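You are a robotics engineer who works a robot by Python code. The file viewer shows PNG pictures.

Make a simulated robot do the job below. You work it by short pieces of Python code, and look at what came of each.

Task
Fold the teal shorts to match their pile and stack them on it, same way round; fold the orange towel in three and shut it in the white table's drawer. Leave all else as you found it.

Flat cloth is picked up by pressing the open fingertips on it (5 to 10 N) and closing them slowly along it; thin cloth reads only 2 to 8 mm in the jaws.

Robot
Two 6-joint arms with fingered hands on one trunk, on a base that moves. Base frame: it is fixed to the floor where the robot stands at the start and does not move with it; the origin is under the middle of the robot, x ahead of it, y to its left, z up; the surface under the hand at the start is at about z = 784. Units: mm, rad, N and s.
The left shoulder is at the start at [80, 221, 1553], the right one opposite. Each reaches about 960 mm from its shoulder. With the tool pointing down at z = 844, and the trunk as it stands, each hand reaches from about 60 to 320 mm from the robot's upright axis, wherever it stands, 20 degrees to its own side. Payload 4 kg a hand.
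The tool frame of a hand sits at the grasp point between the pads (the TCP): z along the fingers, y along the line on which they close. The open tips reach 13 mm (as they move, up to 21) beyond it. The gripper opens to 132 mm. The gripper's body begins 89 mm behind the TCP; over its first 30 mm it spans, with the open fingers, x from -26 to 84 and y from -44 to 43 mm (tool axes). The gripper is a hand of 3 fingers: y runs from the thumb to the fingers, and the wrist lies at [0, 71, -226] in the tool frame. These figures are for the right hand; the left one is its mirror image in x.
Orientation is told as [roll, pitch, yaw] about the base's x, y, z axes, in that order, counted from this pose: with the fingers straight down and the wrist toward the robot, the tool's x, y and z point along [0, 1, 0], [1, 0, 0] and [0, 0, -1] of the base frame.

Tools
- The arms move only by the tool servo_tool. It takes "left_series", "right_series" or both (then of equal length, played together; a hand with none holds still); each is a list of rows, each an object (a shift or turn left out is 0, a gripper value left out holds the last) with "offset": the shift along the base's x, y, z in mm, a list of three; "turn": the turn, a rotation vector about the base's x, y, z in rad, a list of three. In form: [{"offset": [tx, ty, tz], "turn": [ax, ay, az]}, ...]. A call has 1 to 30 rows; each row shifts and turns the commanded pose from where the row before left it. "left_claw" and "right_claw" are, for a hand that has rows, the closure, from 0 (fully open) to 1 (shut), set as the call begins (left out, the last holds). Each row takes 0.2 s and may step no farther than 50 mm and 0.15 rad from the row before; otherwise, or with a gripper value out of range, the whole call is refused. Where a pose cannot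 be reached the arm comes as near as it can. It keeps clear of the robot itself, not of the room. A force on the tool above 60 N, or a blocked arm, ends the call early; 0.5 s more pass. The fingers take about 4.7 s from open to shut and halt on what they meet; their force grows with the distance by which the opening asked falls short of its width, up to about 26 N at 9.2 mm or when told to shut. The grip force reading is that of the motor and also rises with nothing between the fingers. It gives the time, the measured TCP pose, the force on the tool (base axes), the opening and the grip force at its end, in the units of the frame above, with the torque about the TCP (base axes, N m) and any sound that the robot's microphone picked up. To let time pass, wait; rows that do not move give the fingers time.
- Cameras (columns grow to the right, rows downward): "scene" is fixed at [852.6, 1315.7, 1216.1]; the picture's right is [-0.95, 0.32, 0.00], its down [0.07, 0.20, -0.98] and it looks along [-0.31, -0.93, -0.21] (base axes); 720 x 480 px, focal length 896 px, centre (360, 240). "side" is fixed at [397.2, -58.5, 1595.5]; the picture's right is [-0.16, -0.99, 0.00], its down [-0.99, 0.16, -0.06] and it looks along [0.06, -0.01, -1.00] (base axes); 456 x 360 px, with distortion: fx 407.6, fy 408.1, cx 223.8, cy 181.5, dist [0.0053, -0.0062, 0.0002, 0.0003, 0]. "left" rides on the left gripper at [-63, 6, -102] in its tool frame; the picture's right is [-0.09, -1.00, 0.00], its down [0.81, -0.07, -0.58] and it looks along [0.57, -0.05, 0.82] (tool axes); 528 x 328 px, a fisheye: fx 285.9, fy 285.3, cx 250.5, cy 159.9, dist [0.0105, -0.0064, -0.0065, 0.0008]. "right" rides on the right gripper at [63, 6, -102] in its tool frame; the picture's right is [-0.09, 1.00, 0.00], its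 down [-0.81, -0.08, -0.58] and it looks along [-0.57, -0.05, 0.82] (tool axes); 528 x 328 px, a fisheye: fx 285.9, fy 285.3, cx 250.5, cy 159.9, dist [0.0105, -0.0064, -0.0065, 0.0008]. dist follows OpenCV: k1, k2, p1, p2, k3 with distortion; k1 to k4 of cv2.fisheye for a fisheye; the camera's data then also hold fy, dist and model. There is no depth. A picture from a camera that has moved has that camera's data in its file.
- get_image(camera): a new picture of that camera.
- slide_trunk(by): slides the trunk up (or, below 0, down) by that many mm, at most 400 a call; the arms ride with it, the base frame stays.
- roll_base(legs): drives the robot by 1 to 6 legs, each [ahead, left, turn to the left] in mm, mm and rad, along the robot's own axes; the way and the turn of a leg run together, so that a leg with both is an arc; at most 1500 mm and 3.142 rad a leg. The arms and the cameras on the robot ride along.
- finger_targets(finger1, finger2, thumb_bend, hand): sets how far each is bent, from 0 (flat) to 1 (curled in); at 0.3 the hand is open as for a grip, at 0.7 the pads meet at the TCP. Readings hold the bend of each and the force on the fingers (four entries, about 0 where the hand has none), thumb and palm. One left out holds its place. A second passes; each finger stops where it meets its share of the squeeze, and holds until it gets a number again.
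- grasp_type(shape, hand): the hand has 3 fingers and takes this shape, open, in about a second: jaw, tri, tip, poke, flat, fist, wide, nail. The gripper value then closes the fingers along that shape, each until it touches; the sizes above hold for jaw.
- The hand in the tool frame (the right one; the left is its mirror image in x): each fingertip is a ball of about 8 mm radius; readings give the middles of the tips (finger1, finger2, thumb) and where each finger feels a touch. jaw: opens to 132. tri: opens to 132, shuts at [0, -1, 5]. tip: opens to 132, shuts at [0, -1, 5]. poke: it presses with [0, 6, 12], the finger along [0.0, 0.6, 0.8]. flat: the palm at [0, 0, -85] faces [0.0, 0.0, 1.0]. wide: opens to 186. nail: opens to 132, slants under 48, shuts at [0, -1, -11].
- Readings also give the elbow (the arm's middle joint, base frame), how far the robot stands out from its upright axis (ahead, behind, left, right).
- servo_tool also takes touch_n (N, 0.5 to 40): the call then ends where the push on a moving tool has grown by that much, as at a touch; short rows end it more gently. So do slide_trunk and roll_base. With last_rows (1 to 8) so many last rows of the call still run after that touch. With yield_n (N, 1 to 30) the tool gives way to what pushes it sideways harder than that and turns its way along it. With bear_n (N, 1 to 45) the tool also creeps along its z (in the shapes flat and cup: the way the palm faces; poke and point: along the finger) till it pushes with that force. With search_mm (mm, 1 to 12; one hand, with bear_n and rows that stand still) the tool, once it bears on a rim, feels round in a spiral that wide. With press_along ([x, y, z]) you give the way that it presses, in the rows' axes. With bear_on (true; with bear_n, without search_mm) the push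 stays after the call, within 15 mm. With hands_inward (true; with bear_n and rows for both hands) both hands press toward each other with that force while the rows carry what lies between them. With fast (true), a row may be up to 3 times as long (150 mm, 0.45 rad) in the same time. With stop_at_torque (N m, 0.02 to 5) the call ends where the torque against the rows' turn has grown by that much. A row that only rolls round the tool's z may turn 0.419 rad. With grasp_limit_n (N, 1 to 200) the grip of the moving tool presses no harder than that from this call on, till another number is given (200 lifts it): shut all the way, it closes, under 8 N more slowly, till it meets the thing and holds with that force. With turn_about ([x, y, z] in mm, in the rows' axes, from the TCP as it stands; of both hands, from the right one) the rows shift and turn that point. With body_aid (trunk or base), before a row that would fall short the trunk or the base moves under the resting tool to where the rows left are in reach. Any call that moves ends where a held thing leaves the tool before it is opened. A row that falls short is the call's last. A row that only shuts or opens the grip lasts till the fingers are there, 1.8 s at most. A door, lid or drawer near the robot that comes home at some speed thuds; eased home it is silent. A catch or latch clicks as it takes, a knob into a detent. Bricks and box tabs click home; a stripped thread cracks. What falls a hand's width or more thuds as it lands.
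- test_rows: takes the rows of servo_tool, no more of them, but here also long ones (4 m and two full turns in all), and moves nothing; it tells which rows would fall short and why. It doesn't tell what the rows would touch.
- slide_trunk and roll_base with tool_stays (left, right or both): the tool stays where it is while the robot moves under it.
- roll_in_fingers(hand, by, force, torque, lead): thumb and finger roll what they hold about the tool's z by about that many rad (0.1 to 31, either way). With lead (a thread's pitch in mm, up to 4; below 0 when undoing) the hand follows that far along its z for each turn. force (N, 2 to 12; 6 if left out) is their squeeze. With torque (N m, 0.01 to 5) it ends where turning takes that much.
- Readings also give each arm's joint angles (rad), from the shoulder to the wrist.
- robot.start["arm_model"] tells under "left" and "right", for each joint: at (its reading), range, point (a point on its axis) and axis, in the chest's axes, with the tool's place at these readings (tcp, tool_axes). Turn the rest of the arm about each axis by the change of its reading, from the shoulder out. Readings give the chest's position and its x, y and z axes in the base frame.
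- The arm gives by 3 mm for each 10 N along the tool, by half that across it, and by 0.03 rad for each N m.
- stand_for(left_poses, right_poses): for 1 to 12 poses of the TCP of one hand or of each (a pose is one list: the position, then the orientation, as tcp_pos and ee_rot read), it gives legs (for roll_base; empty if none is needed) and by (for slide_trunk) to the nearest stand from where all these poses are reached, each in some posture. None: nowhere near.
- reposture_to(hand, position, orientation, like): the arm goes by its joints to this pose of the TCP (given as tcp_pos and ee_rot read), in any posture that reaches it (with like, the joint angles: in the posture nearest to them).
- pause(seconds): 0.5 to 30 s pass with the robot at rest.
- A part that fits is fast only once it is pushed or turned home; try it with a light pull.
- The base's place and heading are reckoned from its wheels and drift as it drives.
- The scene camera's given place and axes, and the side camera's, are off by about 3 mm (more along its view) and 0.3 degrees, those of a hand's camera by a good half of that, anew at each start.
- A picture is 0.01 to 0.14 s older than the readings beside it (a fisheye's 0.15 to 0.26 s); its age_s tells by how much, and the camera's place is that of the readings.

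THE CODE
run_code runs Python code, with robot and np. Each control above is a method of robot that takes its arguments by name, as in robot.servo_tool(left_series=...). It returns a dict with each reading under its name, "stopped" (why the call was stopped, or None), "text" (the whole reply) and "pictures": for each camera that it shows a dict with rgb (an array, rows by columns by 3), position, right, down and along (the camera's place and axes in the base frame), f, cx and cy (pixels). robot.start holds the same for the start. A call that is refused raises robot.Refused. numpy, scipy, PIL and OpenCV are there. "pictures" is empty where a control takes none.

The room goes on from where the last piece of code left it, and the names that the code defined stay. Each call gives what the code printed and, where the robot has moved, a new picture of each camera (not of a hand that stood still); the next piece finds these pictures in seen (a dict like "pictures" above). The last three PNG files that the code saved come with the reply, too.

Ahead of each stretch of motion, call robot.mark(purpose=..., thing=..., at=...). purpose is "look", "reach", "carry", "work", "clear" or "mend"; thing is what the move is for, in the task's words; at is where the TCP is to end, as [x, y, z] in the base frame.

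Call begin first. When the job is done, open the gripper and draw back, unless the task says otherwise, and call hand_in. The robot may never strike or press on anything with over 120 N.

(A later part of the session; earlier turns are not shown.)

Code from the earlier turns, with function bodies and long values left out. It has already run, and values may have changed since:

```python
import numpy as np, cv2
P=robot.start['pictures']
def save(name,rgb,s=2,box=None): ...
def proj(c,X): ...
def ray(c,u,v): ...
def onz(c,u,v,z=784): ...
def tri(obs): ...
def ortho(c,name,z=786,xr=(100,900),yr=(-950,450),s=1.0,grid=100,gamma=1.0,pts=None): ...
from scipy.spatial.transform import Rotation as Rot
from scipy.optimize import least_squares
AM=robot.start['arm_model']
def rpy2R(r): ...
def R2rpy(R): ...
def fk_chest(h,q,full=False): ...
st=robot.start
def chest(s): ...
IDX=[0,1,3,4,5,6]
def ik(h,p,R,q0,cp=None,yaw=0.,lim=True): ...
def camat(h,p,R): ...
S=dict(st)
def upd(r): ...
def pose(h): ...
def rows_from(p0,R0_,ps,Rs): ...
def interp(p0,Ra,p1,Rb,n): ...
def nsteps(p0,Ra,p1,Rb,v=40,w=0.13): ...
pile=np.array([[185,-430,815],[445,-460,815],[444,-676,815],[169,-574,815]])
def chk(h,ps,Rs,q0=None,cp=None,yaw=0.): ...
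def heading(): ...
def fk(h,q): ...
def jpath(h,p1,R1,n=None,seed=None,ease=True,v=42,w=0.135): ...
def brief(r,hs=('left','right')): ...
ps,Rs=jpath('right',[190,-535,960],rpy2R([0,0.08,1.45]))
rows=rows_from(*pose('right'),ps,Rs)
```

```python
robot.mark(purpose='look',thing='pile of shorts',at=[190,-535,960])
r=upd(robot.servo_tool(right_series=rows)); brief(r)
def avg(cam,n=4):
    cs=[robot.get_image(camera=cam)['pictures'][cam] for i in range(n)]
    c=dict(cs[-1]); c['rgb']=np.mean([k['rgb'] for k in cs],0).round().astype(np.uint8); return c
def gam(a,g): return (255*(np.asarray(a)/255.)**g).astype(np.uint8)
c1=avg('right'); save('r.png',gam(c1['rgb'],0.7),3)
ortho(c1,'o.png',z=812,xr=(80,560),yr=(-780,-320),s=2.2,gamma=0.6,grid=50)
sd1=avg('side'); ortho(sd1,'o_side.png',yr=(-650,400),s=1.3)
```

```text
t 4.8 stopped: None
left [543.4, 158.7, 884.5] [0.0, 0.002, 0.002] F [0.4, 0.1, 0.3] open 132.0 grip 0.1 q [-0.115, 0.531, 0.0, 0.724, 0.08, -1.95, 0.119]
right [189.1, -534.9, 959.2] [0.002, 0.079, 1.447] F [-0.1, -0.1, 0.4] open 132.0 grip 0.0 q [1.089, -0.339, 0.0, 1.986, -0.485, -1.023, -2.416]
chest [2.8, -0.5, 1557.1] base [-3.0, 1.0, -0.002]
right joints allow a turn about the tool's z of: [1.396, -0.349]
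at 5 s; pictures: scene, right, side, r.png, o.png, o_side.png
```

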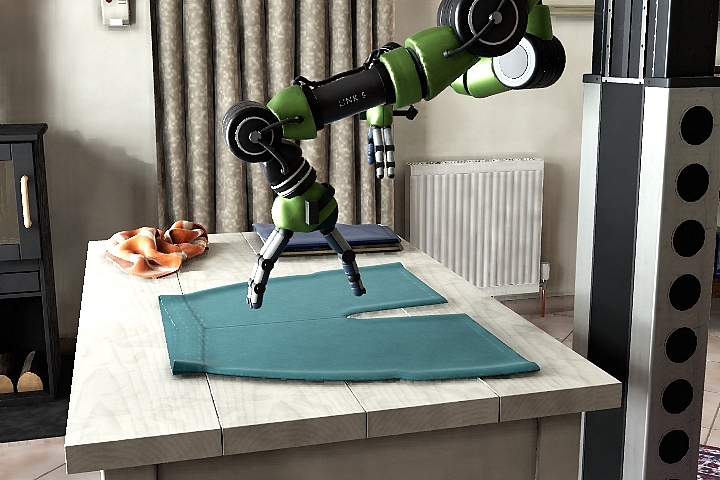

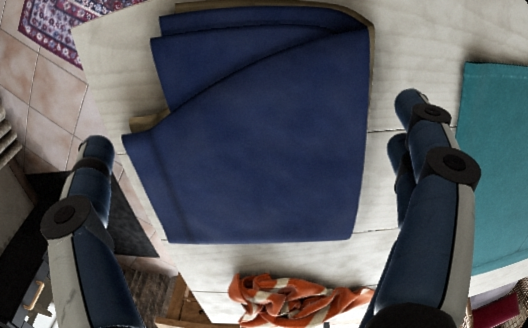

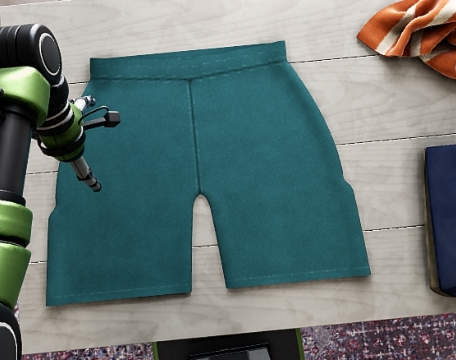

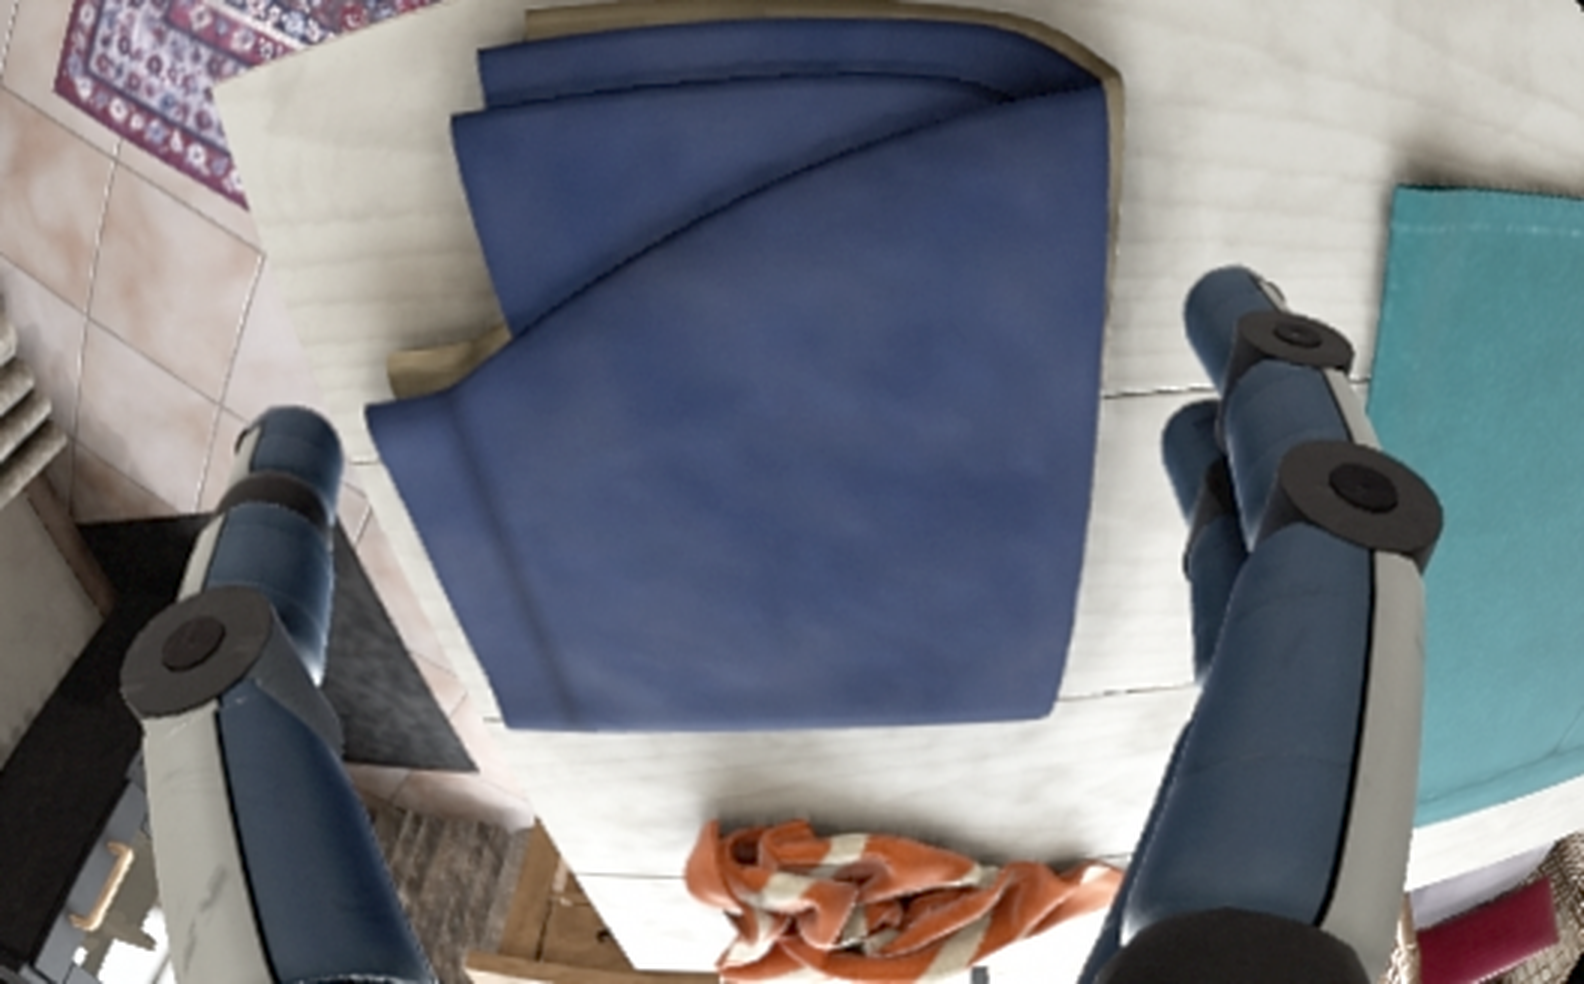

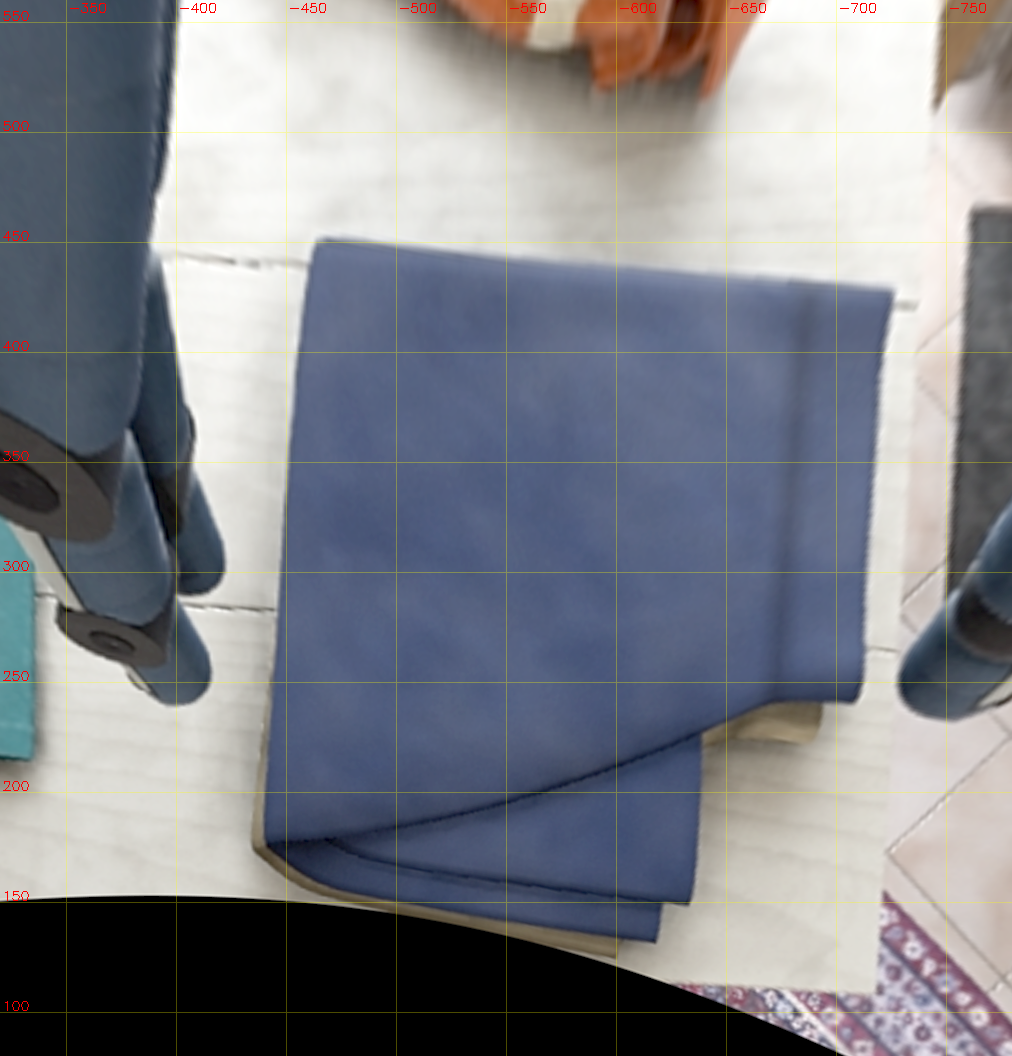

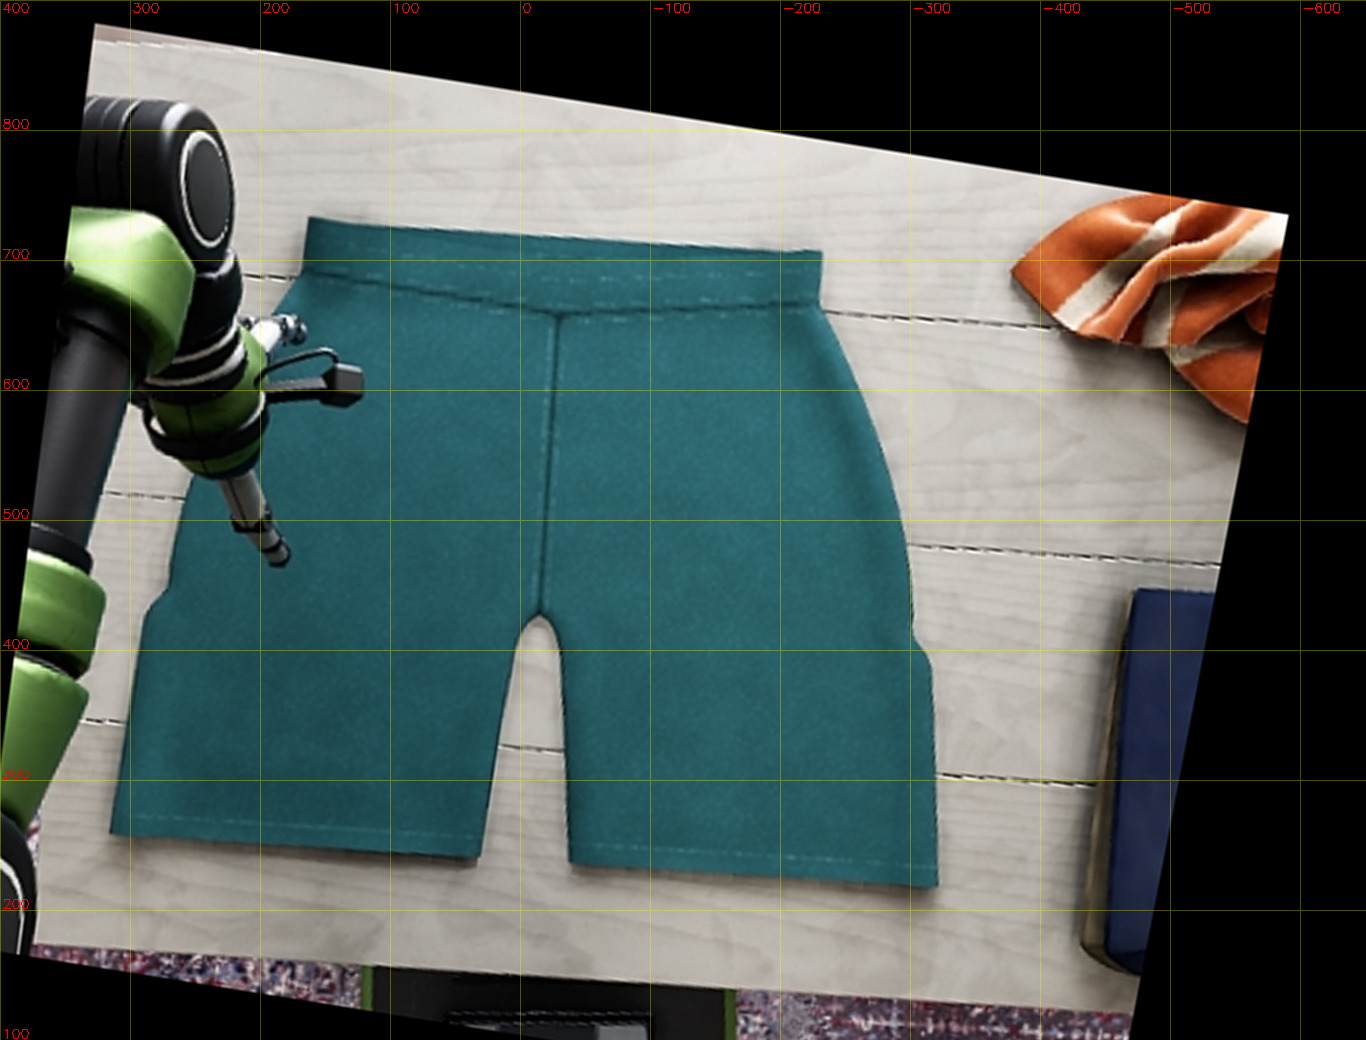

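```python
sc1=avg('scene')
save('a.png',gam(sc1['rgb'],0.7),8,(240,205,420,270))
save('b.png',gam(sd1['rgb'],0.6),7,(330,120,456,320))
def tealmask(c):
    a=c['rgb'].astype(int); return ((a[...,1]-a[...,0]>25)&(a[...,2]-a[...,0]>25)&(np.abs(a[...,1]-a[...,2])<28)).astype(np.uint8)
def outline(c,mask,z,eps=1.5):
    m=cv2.morphologyEx(mask,cv2.MORPH_OPEN,np.ones((2,2),np.uint8))
    cs,_=cv2.findContours(mask,cv2.RETR_EXTERNAL,cv2.CHAIN_APPROX_NONE); k=max(cs,key=cv2.contourArea)
    k=cv2.approxPolyDP(k,eps,True)[:,0]
    return np.array([onz(c,u,v,z) for u,v in k])
print(outline(sd1,tealmask(sd1),790)[:,:2].round().tolist())
# table corners in scene
for u,v in [(65,446),(621,382),(88,241)]: print('table',onz(sc1,u,v,784))
def ony(c,u,v,y):
    D=ray(c,u,v); return c['position']+D*(y-c['position'][1])/D[1]
for u,v in [(66,473),(621,407),(582,415),(537,420),(158,468),(100,472)]: print([ony(sc1,u,v,y).round() for y in (365,335,305)])
```

```text
[[704.0, -231.0], [727.0, 159.0], [692.0, 162.0], [659.0, 187.0], [656.0, 169.0], [639.0, 164.0], [634.0, 169.0], [634.0, 183.0], [623.0, 190.0], [632.0, 147.0], [621.0, 138.0], [613.0, 119.0], [593.0, 120.0], [585.0, 133.0], [592.0, 162.0], [588.0, 191.0], [535.0, 203.0], [511.0, 190.0], [497.0, 188.0], [477.0, 175.0], [462.0, 183.0], [463.0, 191.0], [488.0, 211.0], [489.0, 217.0], [528.0, 232.0], [531.0, 249.0], [481.0, 264.0], [453.0, 266.0], [426.0, 285.0], [262.0, 311.0], [243.0, 35.0], [396.0, 7.0], [417.0, -0.0], [430.0, -14.0], [420.0, -27.0], [393.0, -34.0], [239.0, -41.0], [222.0, -317.0], [388.0, -314.0], [415.0, -298.0], [484.0, -294.0], [567.0, -272.0], [665.0, -228.0]]
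table [868.6  344.72 784.  ]
table [175.64 376.04 784.  ]
table [ 804.85 -744.26  784.  ]
[array([869., 365., 762.]), array([870., 335., 747.]), array([870., 305., 733.])]
[array([165., 365., 743.]), array([143., 335., 728.]), array([122., 305., 713.])]
[array([225., 365., 740.]), array([205., 335., 725.]), array([185., 305., 710.])]
[array([292., 365., 742.]), array([274., 335., 727.]), array([256., 305., 712.])]
[array([772., 365., 752.]), array([769., 335., 737.]), array([767., 305., 723.])]
[array([834., 365., 757.]), array([833., 335., 743.]), array([833., 305., 728.])]
at 5 s; pictures: a.png, b.png
```

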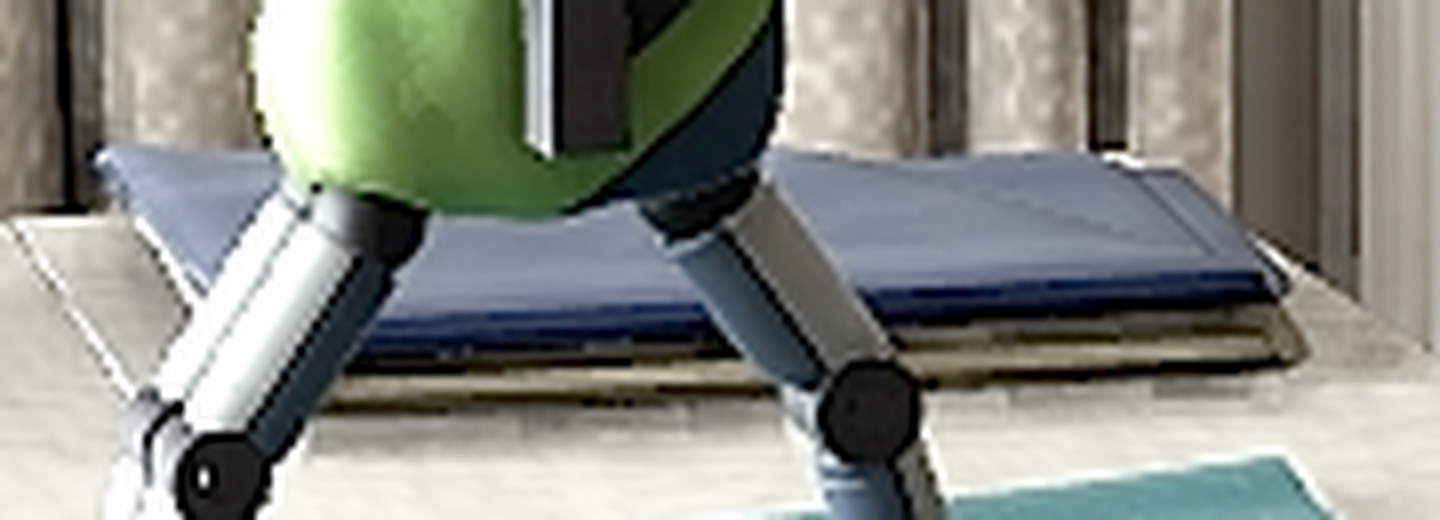

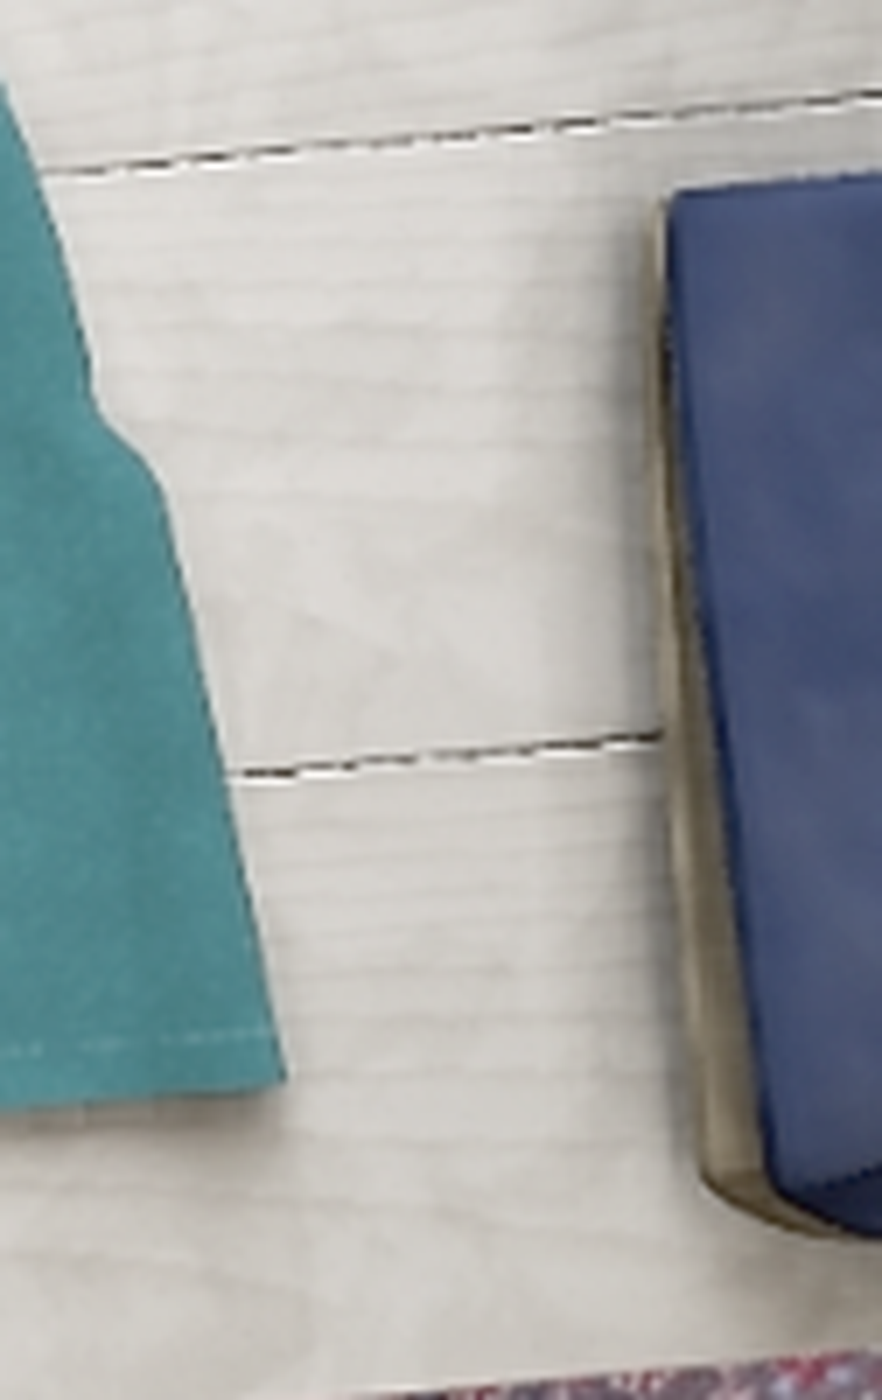

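```python
PW=tri([(c1,169,242.3),(sc1,252.2,223.4)]); PFL=tri([(c1,350.3,237.7),(sd1,425.6,147)]); PNL=tri([(c1,367.7,27),(sd1,440.3,289),(sc1,398.3,239)])
PH1=tri([(c1,150.3,39),(sc1,376.5,223.7)]); PH2=tri([(c1,159,16.3),(sc1,387,225.6)])
print(PW,PFL,PNL,PH1,PH2)
print('waist near',onz(c1,121.7,135.3,PW[2]),'olive waist',onz(c1,129,117,PW[2]-18),'olive hem',onz(c1,175,3,797))
def segd(a,b,c,d):
    s=np.linspace(0,1,9)[:,None]; A=a+(b-a)*s; B=c+(d-c)*s
    return np.min(np.linalg.norm(A[:,None]-B[None],axis=-1))
def caps(h,q,cp,yaw):
    p,R,pts=fk_chest(h,q,True); C=Rot.from_euler('z',yaw).as_matrix()
    W=lambda x: cp+C@x
    sg=1 if h=='right' else -1
    sh,el,wr=W(pts[1]),W(pts[3]),W(pts[5]); fo=W(pts[4])
    palm=W(p+R@np.array([0,0,-110])); cam=W(p+R@np.array([70*sg,6,-102])); tip=W(p)
    return [(sh,el,62),(el,el,95),(el,fo,60),(fo,wr,50),(wr,wr,70),(wr,palm,45),(palm,cam,25),(palm,tip,30)]
def armgap(ql,qr,cp,yaw):
    return min(segd(a,b,c,d)-r-s for a,b,r in caps('left',ql,cp,yaw) for c,d,s in caps('right',qr,cp,yaw))
def margin(h,q):
    rg=np.array(AM[h]['range'])[IDX]; x=q[IDX]; return np.min(np.minimum(x-rg[:,0],rg[:,1]-x))
def seedq(h,yaw):
    sg=1 if h=='right' else -1
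    return np.array([0,0.3,0,1.3,-0.7*np.sin(yaw)*1,-1.5+abs(yaw)*0.2,-yaw*0.85*1])*np.array([1,1,1,1,sg,1,sg])
for h in('left','right'):
  for yaw in (1.57,-1.57): print(h,yaw,ik(h,[450,200*(1 if h=='left' else -1),800],rpy2R([0,0,yaw]),seedq(h,yaw),np.array([3,0,1400.])))
```

```text
[ 433.6  -729.64  805.09] [ 446.49 -461.46  813.82] [ 175.77 -439.14  808.6 ] [ 152.07 -638.57  801.66] [ 132.39 -623.31  799.09]
waist near [ 244.45 -713.53  805.09] olive waist [ 231.13 -705.66  787.09] olive hem [ 124.29 -604.83  797.  ]
left 1.57 (array([ 0.13, -0.02,  0.  ,  1.71,  0.7 , -1.75,  1.55]), np.float64(8.359888966791726e-13))
left -1.57 (array([-0.24, -0.  ,  0.  ,  1.69, -0.7 , -1.82, -1.46]), np.float64(3.698816635232049e-13))
right 1.57 (array([-0.24, -0.  ,  0.  ,  1.69, -0.7 , -1.82, -1.46]), np.float64(5.531211532614363e-13))
right -1.57 (array([ 0.13, -0.02,  0.  ,  1.71,  0.7 , -1.75,  1.55]), np.float64(6.151516071164289e-13))
at 5 s; pictures: none, as the robot has not moved
```

```python
import itertools,time
th=np.radians(-3.45); U=np.array([np.cos(th),np.sin(th),0]); V=np.array([-np.sin(th),np.cos(th),0]); Z=np.array([0,0,1.])
C0=np.array([430,-14.5,0])   # crotch, on the centre line
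def sh(u,v,z): return C0+U*u+V*v+Z*z
for p in [(704,-231),(727,159),(262,311),(222,-317),(243,35),(239,-41)]:
    d=np.array([*p,0])-C0; print(p,round(d@U),round(d@V))
def foldpath(u,v,h,n=8):
    out=[]
    for t in np.linspace(0,1,n+1):
        out.append(sh(u,v*(1-2*t),800+h*np.sin(np.pi*t)**1.0))
    return out
far=foldpath(255,175,150,6); near=foldpath(-150,290,240,6)
def evalst(bx,by,hd,dz,assign,yf,yn,tf=0,tn=0):
    cp=np.array([bx+3,by,1557+dz]); res=[]
    hf,hn=assign
    qf=seedq(hf,yf-hd); qn=seedq(hn,yn-hd); g=1e9; m=1e9; E=0
    for i,(a,b) in enumerate(zip(far,near)):
        t=i/(len(far)-1)
        qf,e1=ik(hf,a,rpy2R([0,0,yf]),qf,cp,hd); qn,e2=ik(hn,b,rpy2R([0,0,yn]),qn,cp,hd)
        ql,qr=(qf,qn) if hf=='left' else (qn,qf)
        res.append((round(max(e1,e2)),round(armgap(ql,qr,cp,hd))))
    return res
t0=time.time()
for assign in (('right','left'),('left','right')):
  for bx,by,hd,dz in [(100,-100,0,-100),(100,-150,0,-150),(80,-150,0.3,-150),(100,0,-0.3,-120),(100,-100,0.5,-120)]:
    for yf,yn in [(1.51,1.51),(-1.63,-1.63),(1.51,-1.63),(-1.63,1.51)]:
        print(assign[0],bx,by,hd,dz,yf,yn,evalst(bx,by,hd,dz,assign,yf,yn))
print(time.time()-t0)
```

```text
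(704, -231) 287 -200
(727, 159) 286 191
(262, 311) -187 315
(222, -317) -189 -314
(243, 35) -190 38
(239, -41) -189 -38
right 100 -100 0 -100 1.51 1.51 [(114, 145), (53, 192), (30, 143), (51, 79), (45, 77), (45, 88), (28, 137)]
right 100 -100 0 -100 -1.63 -1.63 [(48, 216), (0, 149), (51, 127), (122, 133), (152, 87), (127, -36), (24, -19)]
right 100 -100 0 -100 1.51 -1.63 [(114, 177), (53, 121), (51, 84), (122, 112), (152, 116), (127, 131), (28, 143)]
right 100 -100 0 -100 -1.63 1.51 [(48, 180), (47, 234), (30, 170), (51, 90), (0, 40), (0, -3), (0, -26)]
right 100 -150 0 -150 1.51 1.51 [(120, 131), (94, 174), (92, 137), (93, 88), (51, 44), (48, 80), (39, 121)]
right 100 -150 0 -150 -1.63 -1.63 [(48, 181), (0, 168), (75, 110), (136, 116), (154, 124), (147, 25), (80, -53)]
right 100 -150 0 -150 1.51 -1.63 [(120, 145), (62, 132), (75, 67), (136, 99), (154, 118), (147, 123), (80, 178)]
right 100 -150 0 -150 -1.63 1.51 [(71, 168), (94, 216), (92, 164), (93, 106), (51, 35), (0, 9), (0, -26)]
right 80 -150 0.3 -150 1.51 1.51 [(83, 221), (79, 199), (69, 155), (58, 104), (80, 97), (85, 102), (73, 143)]
right 80 -150 0.3 -150 -1.63 -1.63 [(9, 250), (0, 170), (49, 153), (118, 148), (147, 122), (133, -4), (59, -73)]
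right 80 -150 0.3 -150 1.51 -1.63 [(83, 203), (24, 123), (49, 107), (118, 130), (147, 149), (133, 148), (73, 202)]
right 80 -150 0.3 -150 -1.63 1.51 [(52, 272), (79, 232), (69, 160), (48, 108), (0, 68), (0, -8), (0, -47)]
right 100 0 -0.3 -120 1.51 1.51 [(101, 58), (46, 140), (67, 105), (61, 19), (35, 31), (30, 51), (9, 111)]
right 100 0 -0.3 -120 -1.63 -1.63 [(45, 188), (18, 111), (114, 113), (174, 107), (189, 37), (147, -67), (9, -18)]
right 100 0 -0.3 -120 1.51 -1.63 [(101, 140), (46, 78), (114, 77), (174, 98), (189, 93), (147, 120), (9, 52)]
right 100 0 -0.3 -120 -1.63 1.51 [(45, 87), (21, 176), (67, 126), (61, 4), (0, -20), (0, -49), (0, -23)]
right 100 -100 0.5 -120 1.51 1.51 [(27, 230), (39, 205), (81, 163), (116, 135), (133, 102), (130, 120), (108, 185)]
right 100 -100 0.5 -120 -1.63 -1.63 [(0, 218), (0, 153), (57, 155), (122, 142), (145, 62), (116, -79), (10, -39)]
right 100 -100 0.5 -120 1.51 -1.63 [(27, 196), (32, 133), (81, 147), (122, 164), (145, 151), (130, 171), (108, 212)]
right 100 -100 0.5 -120 -1.63 1.51 [(16, 271), (39, 223), (29, 155), (0, 106), (0, 25), (0, -54), (0, -87)]
left 100 -100 0 -100 1.51 1.51 [(71, -32), (41, -81), (146, -105), (234, -102), (277, -118), (277, -42), (234, 25)]
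left 100 -100 0 -100 -1.63 -1.63 [(0, -29), (0, -90), (0, -95), (0, -64), (0, 14), (0, 113), (34, 224)]
left 100 -100 0 -100 1.51 -1.63 [(0, -14), (0, -93), (0, -87), (0, -14), (0, 53), (0, 144), (0, 260)]
left 100 -100 0 -100 -1.63 1.51 [(71, -39), (41, -95), (146, -107), (234, -100), (277, -86), (277, -73), (234, 10)]
left 100 -150 0 -150 1.51 1.51 [(84, -36), (22, -96), (135, -110), (229, -111), (278, -92), (281, -87), (253, -4)]
left 100 -150 0 -150 -1.63 -1.63 [(0, -62), (0, -73), (0, -98), (7, -57), (9, -20), (0, 62), (0, 173)]
left 100 -150 0 -150 1.51 -1.63 [(0, -42), (0, -96), (0, -83), (0, -30), (1, 29), (0, 98), (0, 213)]
left 100 -150 0 -150 -1.63 1.51 [(84, -60), (22, -113), (135, -113), (229, -101), (278, -103), (281, -81), (253, -33)]
left 80 -150 0.3 -150 1.51 1.51 [(58, -5), (50, -107), (167, -101), (261, -111), (308, -110), (306, -87), (271, 13)]
left 80 -150 0.3 -150 -1.63 -1.63 [(6, 1), (13, -86), (16, -96), (12, -102), (33, -33), (7, 91), (47, 156)]
left 80 -150 0.3 -150 1.51 -1.63 [(7, 55), (13, -106), (16, -99), (12, -43), (33, -3), (7, 115), (10, 191)]
left 80 -150 0.3 -150 -1.63 1.51 [(58, -61), (50, -99), (167, -91), (261, -113), (308, -134), (306, -48), (271, -21)]
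left 100 0 -0.3 -120 1.51 1.51 [(16, -40), (94, -67), (199, -92), (279, -86), (311, -100), (301, -4), (245, 71)]
left 100 0 -0.3 -120 -1.63 -1.63 [(0, -63), (0, -68), (16, -72), (38, 3), (30, 57), (0, 153), (25, 232)]
left 100 0 -0.3 -120 1.51 -1.63 [(0, -80), (0, -75), (0, -30), (0, 49), (13, 104), (0, 189), (0, 266)]
left 100 0 -0.3 -120 -1.63 1.51 [(16, -24), (94, -61), (199, -87), (279, -106), (311, -114), (301, -58), (245, 36)]
left 100 -100 0.5 -120 1.51 1.51 [(33, -45), (100, -103), (215, -113), (303, -127), (340, -108), (329, -21), (275, 25)]
left 100 -100 0.5 -120 -1.63 -1.63 [(26, 64), (35, -60), (38, -107), (44, -74), (63, 26), (45, 100), (93, 132)]
left 100 -100 0.5 -120 1.51 -1.63 [(33, 53), (35, -64), (38, -64), (44, -34), (63, 55), (14, 156), (54, 181)]
left 100 -100 0.5 -120 -1.63 1.51 [(25, -90), (100, -150), (215, -138), (303, -114), (340, -47), (329, -46), (275, -13)]
8.523754119873047
at 5 s; pictures: none, as the robot has not moved
```

```python
def _fast_model(h):
    m=AM[h]; A=np.array(m['axis']); A=A/np.maximum(np.linalg.norm(A,axis=1),1e-9)[:,None]
    K=[np.array([[0,-a[2],a[1]],[a[2],0,-a[0]],[-a[1],a[0],0]]) for a in A]
    T=np.array(m['tool_axes']).T; u,_,vt=np.linalg.svd(T)
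    return A,K,[k@k for k in K],np.array(m['point']),np.array(m['at']),np.array(m['tcp']),u@vt,np.array(m['range'])
FM={h:_fast_model(h) for h in('left','right')}
def fkJ(h,q):
    A,K,K2,Pn,at,tcp,T,_=FM[h]; R=np.eye(3); t=np.zeros(3); ax=[];pt=[]
    for i in IDX:
        ax.append(R@A[i]); pt.append(R@Pn[i]+t); d=q[i]-at[i]
        Ri=np.eye(3)+np.sin(d)*K[i]+(1-np.cos(d))*K2[i]; t=t+R@(Pn[i]-Ri@Pn[i]); R=R@Ri
    p=R@tcp+t; ax=np.array(ax); pt=np.array(pt)
    return p,R@T,np.cross(ax,p-pt).T,ax.T
def iks(h,p,R,q0,cp,yaw=0.,mg=0.06,wo=30.):
    C=Rot.from_euler('z',yaw).as_matrix(); pc=C.T@(np.array(p)-cp); Rc=C.T@R
    rg=FM[h][7][IDX]+np.array([mg,-mg]); rg[2,0]=max(rg[2,0],0.3)
    cache={}
    def ev(x):
        k=x.tobytes()
        if k not in cache:
            q=np.zeros(7); q[IDX]=x; a,B,Jp,Jr=fkJ(h,q)
            cache.clear(); cache[k]=(np.r_[a-pc,wo*Rot.from_matrix(B@Rc.T).as_rotvec()],np.vstack([Jp,wo*Jr]))
        return cache[k]
    r=least_squares(lambda x:ev(x)[0],np.clip(np.array(q0)[IDX],rg[:,0]+1e-3,rg[:,1]-1e-3),jac=lambda x:ev(x)[1],bounds=(rg[:,0],rg[:,1]),max_nfev=50)
    q=np.zeros(7); q[IDX]=r.x; a,B,_,_=fkJ(h,q)
    return q,np.linalg.norm(r.fun[:3]),np.degrees(np.linalg.norm(r.fun[3:])/wo),C@B
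def seedq(h,yaw):
    sg=1 if h=='right' else -1; yaw=(yaw+np.pi)%(2*np.pi)-np.pi
    return np.array([0,0.1,0,1.5,-0.7*np.sin(yaw)*sg,-1.9+abs(yaw)*0.3,-yaw*0.9*sg])
def evalst(bx,by,hd,dz,yf,yn):
    cp=np.array([bx+3,by,1557+dz]); res=[]
    qf=seedq('right',yf-hd); qn=seedq('left',yn-hd)
    for i,(a,b) in enumerate(zip(far,near)):
        qf,e1,o1,_=iks('right',a,rpy2R([0,0,yf]),qf,cp,hd); qn,e2,o2,_=iks('left',b,rpy2R([0,0,yn]),qn,cp,hd)
        res.append('%d/%d/%d%s'%(o1,o2,armgap(qn,qf,cp,hd),'!' if max(e1,e2)>3 else ''))
    return ' '.join(res)
t0=time.time()
for bx,by,hd,dz in [(0,0,0,-200),(0,-100,0,-250),(50,-100,0,-200),(100,-100,0,-150),(100,-150,0,-170),(120,-200,0,-170),(80,-150,0.3,-150),(100,-200,0.3,-150),(100,-150,0.5,-120),(100,-250,0.5,-150)]:
    for yf,yn in [(-1.63,1.51),(-2.0,1.51),(1.51,1.51),(-1.63,-1.63)]:
        print(bx,by,hd,dz,yf,yn,'  ',evalst(bx,by,hd,dz,yf,yn))
print(time.time()-t0)
```

```text
0 0 0 -200 -1.63 1.51    10/9/270 0/18/201! 0/30/135! 0/19/56 0/0/-23 0/0/-66 0/0/-82
0 0 0 -200 -2.0 1.51    5/9/267 0/18/189! 0/30/122! 0/19/46 0/0/-26 0/0/-92 0/0/-118
0 0 0 -200 1.51 1.51    28/9/215 11/18/177! 0/30/112! 6/19/15 3/0/-91 0/0/-84 0/0/-57
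0 0 0 -200 -1.63 -1.63    10/0/164 0/26/91! 0/64/101! 0/64/58! 0/53/12! 0/44/-4 0/23/-52
0 -100 0 -250 -1.63 1.51    18/25/226 1/57/240! 0/59/177! 0/42/104! 0/24/45 0/0/-40 0/0/-67
0 -100 0 -250 -2.0 1.51    14/25/220 0/57/224! 0/59/165! 0/42/94! 0/24/33 0/0/-47 0/0/-77
0 -100 0 -250 1.51 1.51    40/25/195! 21/57/197! 9/59/175! 0/42/93! 6/24/25 3/0/-60 0/0/-74
0 -100 0 -250 -1.63 -1.63    18/0/198 1/30/70! 0/64/62! 0/67/54! 0/67/46! 0/48/32 0/35/-30
50 -100 0 -200 -1.63 1.51    13/20/207 0/57/191! 0/77/176! 0/50/109! 0/22/39 0/0/-33 0/0/-65
50 -100 0 -200 -2.0 1.51    8/20/201 0/57/165! 0/77/168! 0/50/100! 0/22/39 0/0/-43 0/0/-78
50 -100 0 -200 1.51 1.51    35/20/175! 15/57/178! 2/77/193! 9/50/118! 16/22/16 15/0/12 0/0/-68
50 -100 0 -200 -1.63 -1.63    13/0/212 0/23/80! 0/86/93! 0/91/95! 0/76/50! 0/43/38 0/30/-52
100 -100 0 -150 -1.63 1.51    9/16/173 0/31/159! 0/61/115! 0/56/76! 0/23/17! 0/0/-22 0/0/-57
100 -100 0 -150 -2.0 1.51    5/16/168 0/31/159! 0/61/110! 0/56/65! 0/23/8! 0/0/-35 0/0/-72
100 -100 0 -150 1.51 1.51    33/16/146! 11/31/107! 1/61/116! 18/56/110! 24/23/43! 20/0/52 0/0/-53
100 -100 0 -150 -1.63 -1.63    9/0/215 0/7/122 0/95/79! 0/107/78! 0/73/61! 0/39/43 0/23/-70
100 -150 0 -170 -1.63 1.51    16/22/149 0/45/128! 0/71/104! 0/67/80! 0/48/64! 0/0/5 0/0/-30
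100 -150 0 -170 -2.0 1.51    12/22/145 0/45/125! 0/71/92! 0/67/70! 0/48/54! 0/0/-4 0/0/-39
100 -150 0 -170 1.51 1.51    40/22/128! 17/45/90! 2/71/127! 13/67/104! 21/48/112! 18/0/53 0/0/-39
100 -150 0 -170 -1.63 -1.63    16/0/173 0/13/140 0/87/51! 0/115/80! 0/98/66! 0/39/69 0/27/-40
120 -200 0 -170 -1.63 1.51    25/25/114! 0/44/155! 0/80/68! 0/68/90! 0/50/58! 0/3/32 0/0/4
120 -200 0 -170 -2.0 1.51    22/25/110! 0/44/150! 0/80/58! 0/68/85! 0/50/53! 0/3/25 0/0/-1
120 -200 0 -170 1.51 1.51    49/25/104! 23/44/111! 7/80/84! 8/68/109! 19/50/113! 16/3/52 0/0/-10
120 -200 0 -170 -1.63 -1.63    25/0/122! 0/12/188 0/71/41! 0/116/79! 0/115/61! 0/39/98! 0/26/-11
80 -150 0.3 -150 -1.63 1.51    3/16/272 0/22/247 0/53/216! 0/41/141! 0/5/63 0/0/-8 0/0/-46
80 -150 0.3 -150 -2.0 1.51    0/16/261 0/22/241 0/53/211! 0/41/136! 0/5/61 0/0/-17 0/0/-57
80 -150 0.3 -150 1.51 1.51    28/16/238 7/22/204 10/53/212! 33/41/162! 39/5/73! 31/0/83! 0/0/-48
80 -150 0.3 -150 -1.63 -1.63    3/0/245 0/0/169 0/46/99! 0/69/121! 0/54/81! 0/34/52 0/20/-61
100 -200 0.3 -150 -1.63 1.51    9/19/239 0/27/261 0/70/194! 0/65/168! 0/23/116! 0/0/28 0/0/-8
100 -200 0.3 -150 -2.0 1.51    6/19/233 0/27/247 0/70/180! 0/65/164! 0/23/111! 0/0/23 0/0/-14
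100 -200 0.3 -150 1.51 1.51    36/19/215! 13/27/214 2/70/236! 29/65/195! 38/23/126! 31/0/95! 0/0/-18
100 -200 0.3 -150 -1.63 -1.63    9/0/253 0/0/196 0/41/84! 0/77/123! 0/69/112! 0/32/86 0/21/-33
100 -150 0.5 -120 -1.63 1.51    0/10/272 0/18/254 0/29/219! 0/24/142! 0/0/59 0/0/-17 0/0/-59
100 -150 0.5 -120 -2.0 1.51    0/10/255 0/18/251 0/29/217! 0/24/139! 0/0/57 0/0/-26 0/0/-71
100 -150 0.5 -120 1.51 1.51    17/10/241 0/18/211 30/29/209! 51/24/156! 55/0/120! 44/0/115! 0/0/-49
100 -150 0.5 -120 -1.63 -1.63    0/0/244 0/0/176 0/20/130! 0/48/132! 0/35/78! 0/29/30 0/14/-71
100 -250 0.5 -150 -1.63 1.51    6/19/272 0/30/282 0/50/253! 0/55/195! 0/25/137! 0/0/49 0/0/12
100 -250 0.5 -150 -2.0 1.51    3/19/265 0/30/265 0/50/239! 0/55/191! 0/25/132! 0/0/48 0/0/9
100 -250 0.5 -150 1.51 1.51    34/19/246! 11/30/236 11/50/247! 38/55/220! 47/25/154! 41/0/119! 26/0/129!
100 -250 0.5 -150 -1.63 -1.63    6/0/266 0/0/218 0/12/145 0/46/104! 0/50/127! 0/26/97 0/17/-24
2.963754653930664
at 5 s; pictures: none, as the robot has not moved
```

```python
def evalseq(seq,bx,dz):
    qf=qn=None; res=[]
    for by,a,yf,b,yn in seq:
        cp=np.array([bx+3,by,1557+dz])
        if qf is None: qf=seedq('right',yf); qn=seedq('left',yn)
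        qf,e1,o1,_=iks('right',a,rpy2R([0,0,yf]),qf,cp); qn,e2,o2,_=iks('left',b,rpy2R([0,0,yn]),qn,cp)
        res.append('%d/%d/%d%s'%(o1,o2,armgap(qn,qf,cp,0),'!' if max(e1,e2)>3 else ''))
    return ' '.join(res)
for bx,dz in [(0,-170),(0,-200),(0,-230),(40,-170),(70,-150),(-40,-230)]:
  for yf,yn,yf2,yn2 in [(-1.9,1.8,-1.4,1.3),(-2.1,2.0,-1.2,1.1),(-1.9,-1.35,-1.4,-1.8)]:
    ym=(yf+yf2)/2; yq=(yn+yn2)/2
    seq=[(0,sh(252,148,800),yf,sh(-150,265,800),yn),(0,sh(252,100,880),ym,sh(-150,130,980),yq),(-270,sh(252,-100,880),ym,sh(-150,-130,980),yq),(-270,sh(252,-130,810),yf2,sh(-150,-240,810),yn2)]
    print(bx,dz,yf,yn,'  ',evalseq(seq,bx,dz))
print('corner',onz(c1,72,29,784))
for u,v in [(10,325),(22,258),(45,290),(25,325)]: print('rack',[onz(P['right'],u,v,z).round() for z in (0,300)])
save('a.png',gam(sd1['rgb'],0.55),6,(110,300,350,360))
save('b.png',gam(sc1['rgb'],0.7),3,(480,200,720,480))
```

```text
0 -170 -1.9 1.8    6/0/274 0/18/146! 0/25/149! 7/0/88
0 -170 -2.1 2.0    4/0/271 0/18/146! 0/25/149! 11/0/80
0 -170 -1.9 -1.35    6/0/153 0/50/105! 0/57/107! 7/13/61
0 -200 -1.9 1.8    2/0/275 0/29/159! 0/37/152! 3/0/82
0 -200 -2.1 2.0    0/0/272 0/29/159! 0/37/152! 7/0/73
0 -200 -1.9 -1.35    2/0/149 0/60/102! 0/67/100! 3/17/69
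0 -230 -1.9 1.8    0/0/268 0/37/149! 0/44/142! 0/0/76
0 -230 -2.1 2.0    0/0/260 0/37/149! 0/44/142! 3/0/67
0 -230 -1.9 -1.35    0/3/141 0/67/93! 0/73/86! 0/21/78
40 -170 -1.9 1.8    0/0/264 0/30/159! 0/38/147! 0/0/85
40 -170 -2.1 2.0    0/0/255 0/30/159! 0/38/147! 1/0/92
40 -170 -1.9 -1.35    0/0/147 0/68/112! 0/77/94! 0/16/65
70 -150 -1.9 1.8    0/0/233 0/28/154! 0/37/138! 0/0/81
70 -150 -2.1 2.0    0/0/219 0/28/154! 0/37/138! 0/0/86
70 -150 -1.9 -1.35    0/0/150 0/60/173! 0/62/168! 0/15/52
-40 -230 -1.9 1.8    8/0/271 0/27/160 2/33/158! 9/0/64
-40 -230 -2.1 2.0    5/0/265 0/27/160 2/33/158! 12/0/57
-40 -230 -1.9 -1.35    8/4/144 0/52/86! 2/57/90! 9/18/48
corner [ 107.77 -737.71  784.  ]
rack [array([-4591., -4338.,     0.]), array([-3033., -3060.,   300.])]
rack [array([-1563., -1663.,     0.]), array([ -925., -1197.,   300.])]
rack [array([-1689., -2200.,     0.]), array([-1013., -1571.,   300.])]
rack [array([-3624., -3865.,     0.]), array([-2359., -2730.,   300.])]
at 5 s; pictures: a.png, b.png
```

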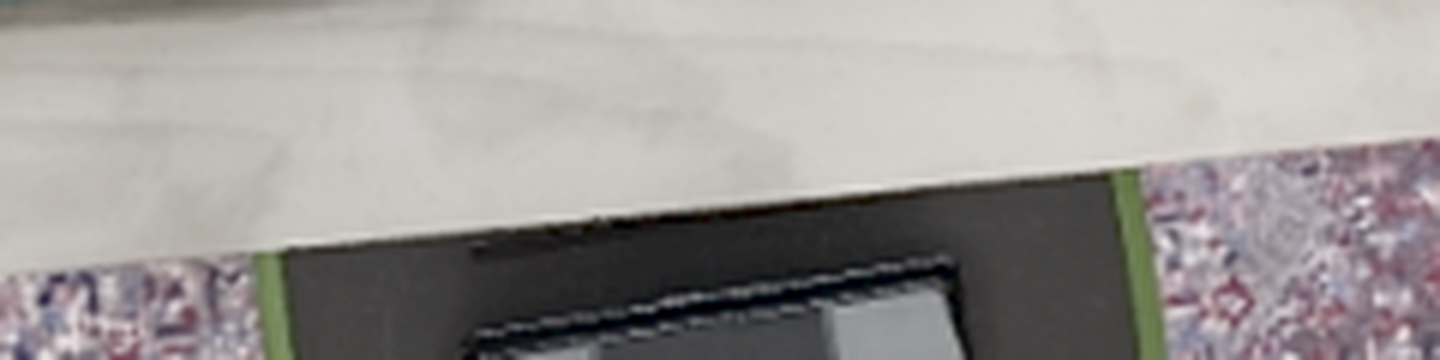

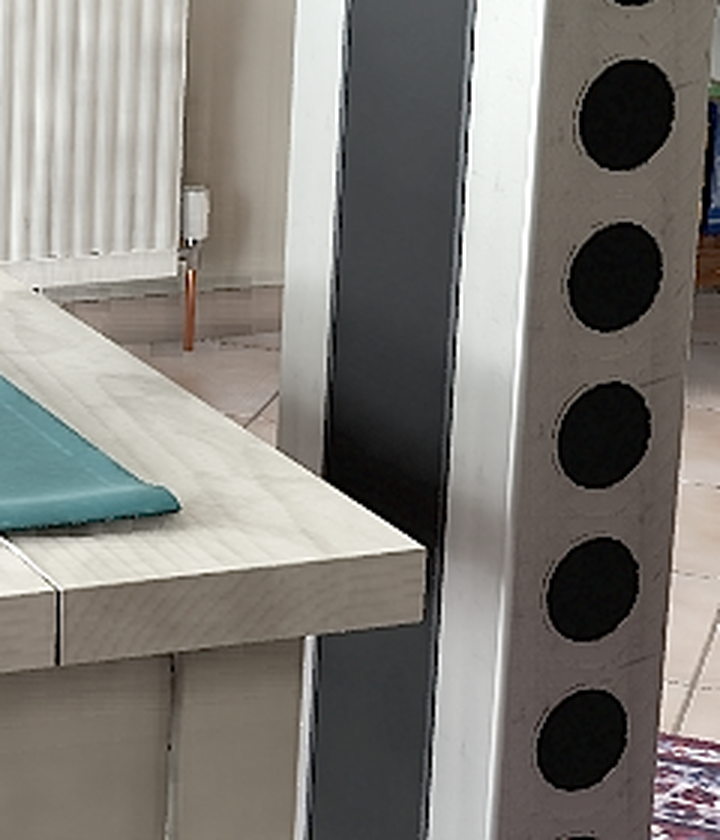

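```python
for dz in (-180,-200):
 for by in (-160,-190,-220):
  for yf,yn,yf2,yn2 in [(-1.9,1.8,-1.4,1.25),(-1.8,1.7,-1.5,1.35),(-1.9,1.8,-1.63,1.51)]:
    ym=(yf+yf2)/2; yq=(yn+yn2)/2; s=-by/2
    seq=[(0,sh(252,145,800),yf,sh(-150,265,800),yn),(0,sh(252,s,865),ym,sh(-150,s+20,940),yq),(by,sh(252,-s,865),ym,sh(-150,-s+20,940),yq),(by,sh(252,-100,810),yf2,sh(-150,-225,810),yn2),(by,sh(252,-170,815),yf2,sh(-150,-290,815),yn2)]
    print(dz,by,yf,yn,yf2,yn2,'  ',evalseq(seq,0,dz))
```

```text
-180 -160 -1.9 1.8 -1.4 1.25    4/0/275 0/0/109 0/0/106 0/0/50 0/0/-17
-180 -160 -1.8 1.7 -1.5 1.35    6/0/276 0/0/109 0/0/106 0/0/31 0/0/-21
-180 -160 -1.9 1.8 -1.63 1.51    4/0/275 0/0/104 0/3/101 0/0/22 0/0/-24
-180 -190 -1.9 1.8 -1.4 1.25    4/0/275 0/0/119 0/1/115 2/0/59 0/0/1
-180 -190 -1.8 1.7 -1.5 1.35    6/0/276 0/0/119 0/1/115 0/0/63 0/0/-2
-180 -190 -1.9 1.8 -1.63 1.51    4/0/275 0/1/113 0/4/111 0/0/47 0/0/-6
-180 -220 -1.9 1.8 -1.4 1.25    4/0/275 0/1/131 0/5/130 4/0/67 0/0/23
-180 -220 -1.8 1.7 -1.5 1.35    6/0/276 0/1/131 0/5/130 3/0/71 0/0/17
-180 -220 -1.9 1.8 -1.63 1.51    4/0/275 0/1/124 0/4/121 0/0/76 0/0/12
-200 -160 -1.9 1.8 -1.4 1.25    1/0/275 0/5/107 0/8/109 0/0/17 0/0/-31
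-200 -160 -1.8 1.7 -1.5 1.35    3/0/276 0/5/107 0/8/109 0/0/11 0/0/-32
-200 -160 -1.9 1.8 -1.63 1.51    1/0/275 0/5/97 0/7/101 0/0/8 0/0/-33
-200 -190 -1.9 1.8 -1.4 1.25    1/0/275 0/9/123 0/13/126 0/0/48 0/0/-13
-200 -190 -1.8 1.7 -1.5 1.35    3/0/276 0/9/123 0/13/126 0/0/35 0/0/-15
-200 -190 -1.9 1.8 -1.63 1.51    1/0/275 0/7/113 0/11/118 0/0/29 0/0/-15
-200 -220 -1.9 1.8 -1.4 1.25    1/0/275 0/13/138 0/17/142! 2/0/63 0/0/5
-200 -220 -1.8 1.7 -1.5 1.35    3/0/276 0/13/138 0/17/142! 0/0/67 0/0/3
-200 -220 -1.9 1.8 -1.63 1.51    1/0/275 0/10/129 0/14/135 0/0/54 0/0/2
at 5 s; pictures: none, as the robot has not moved
```

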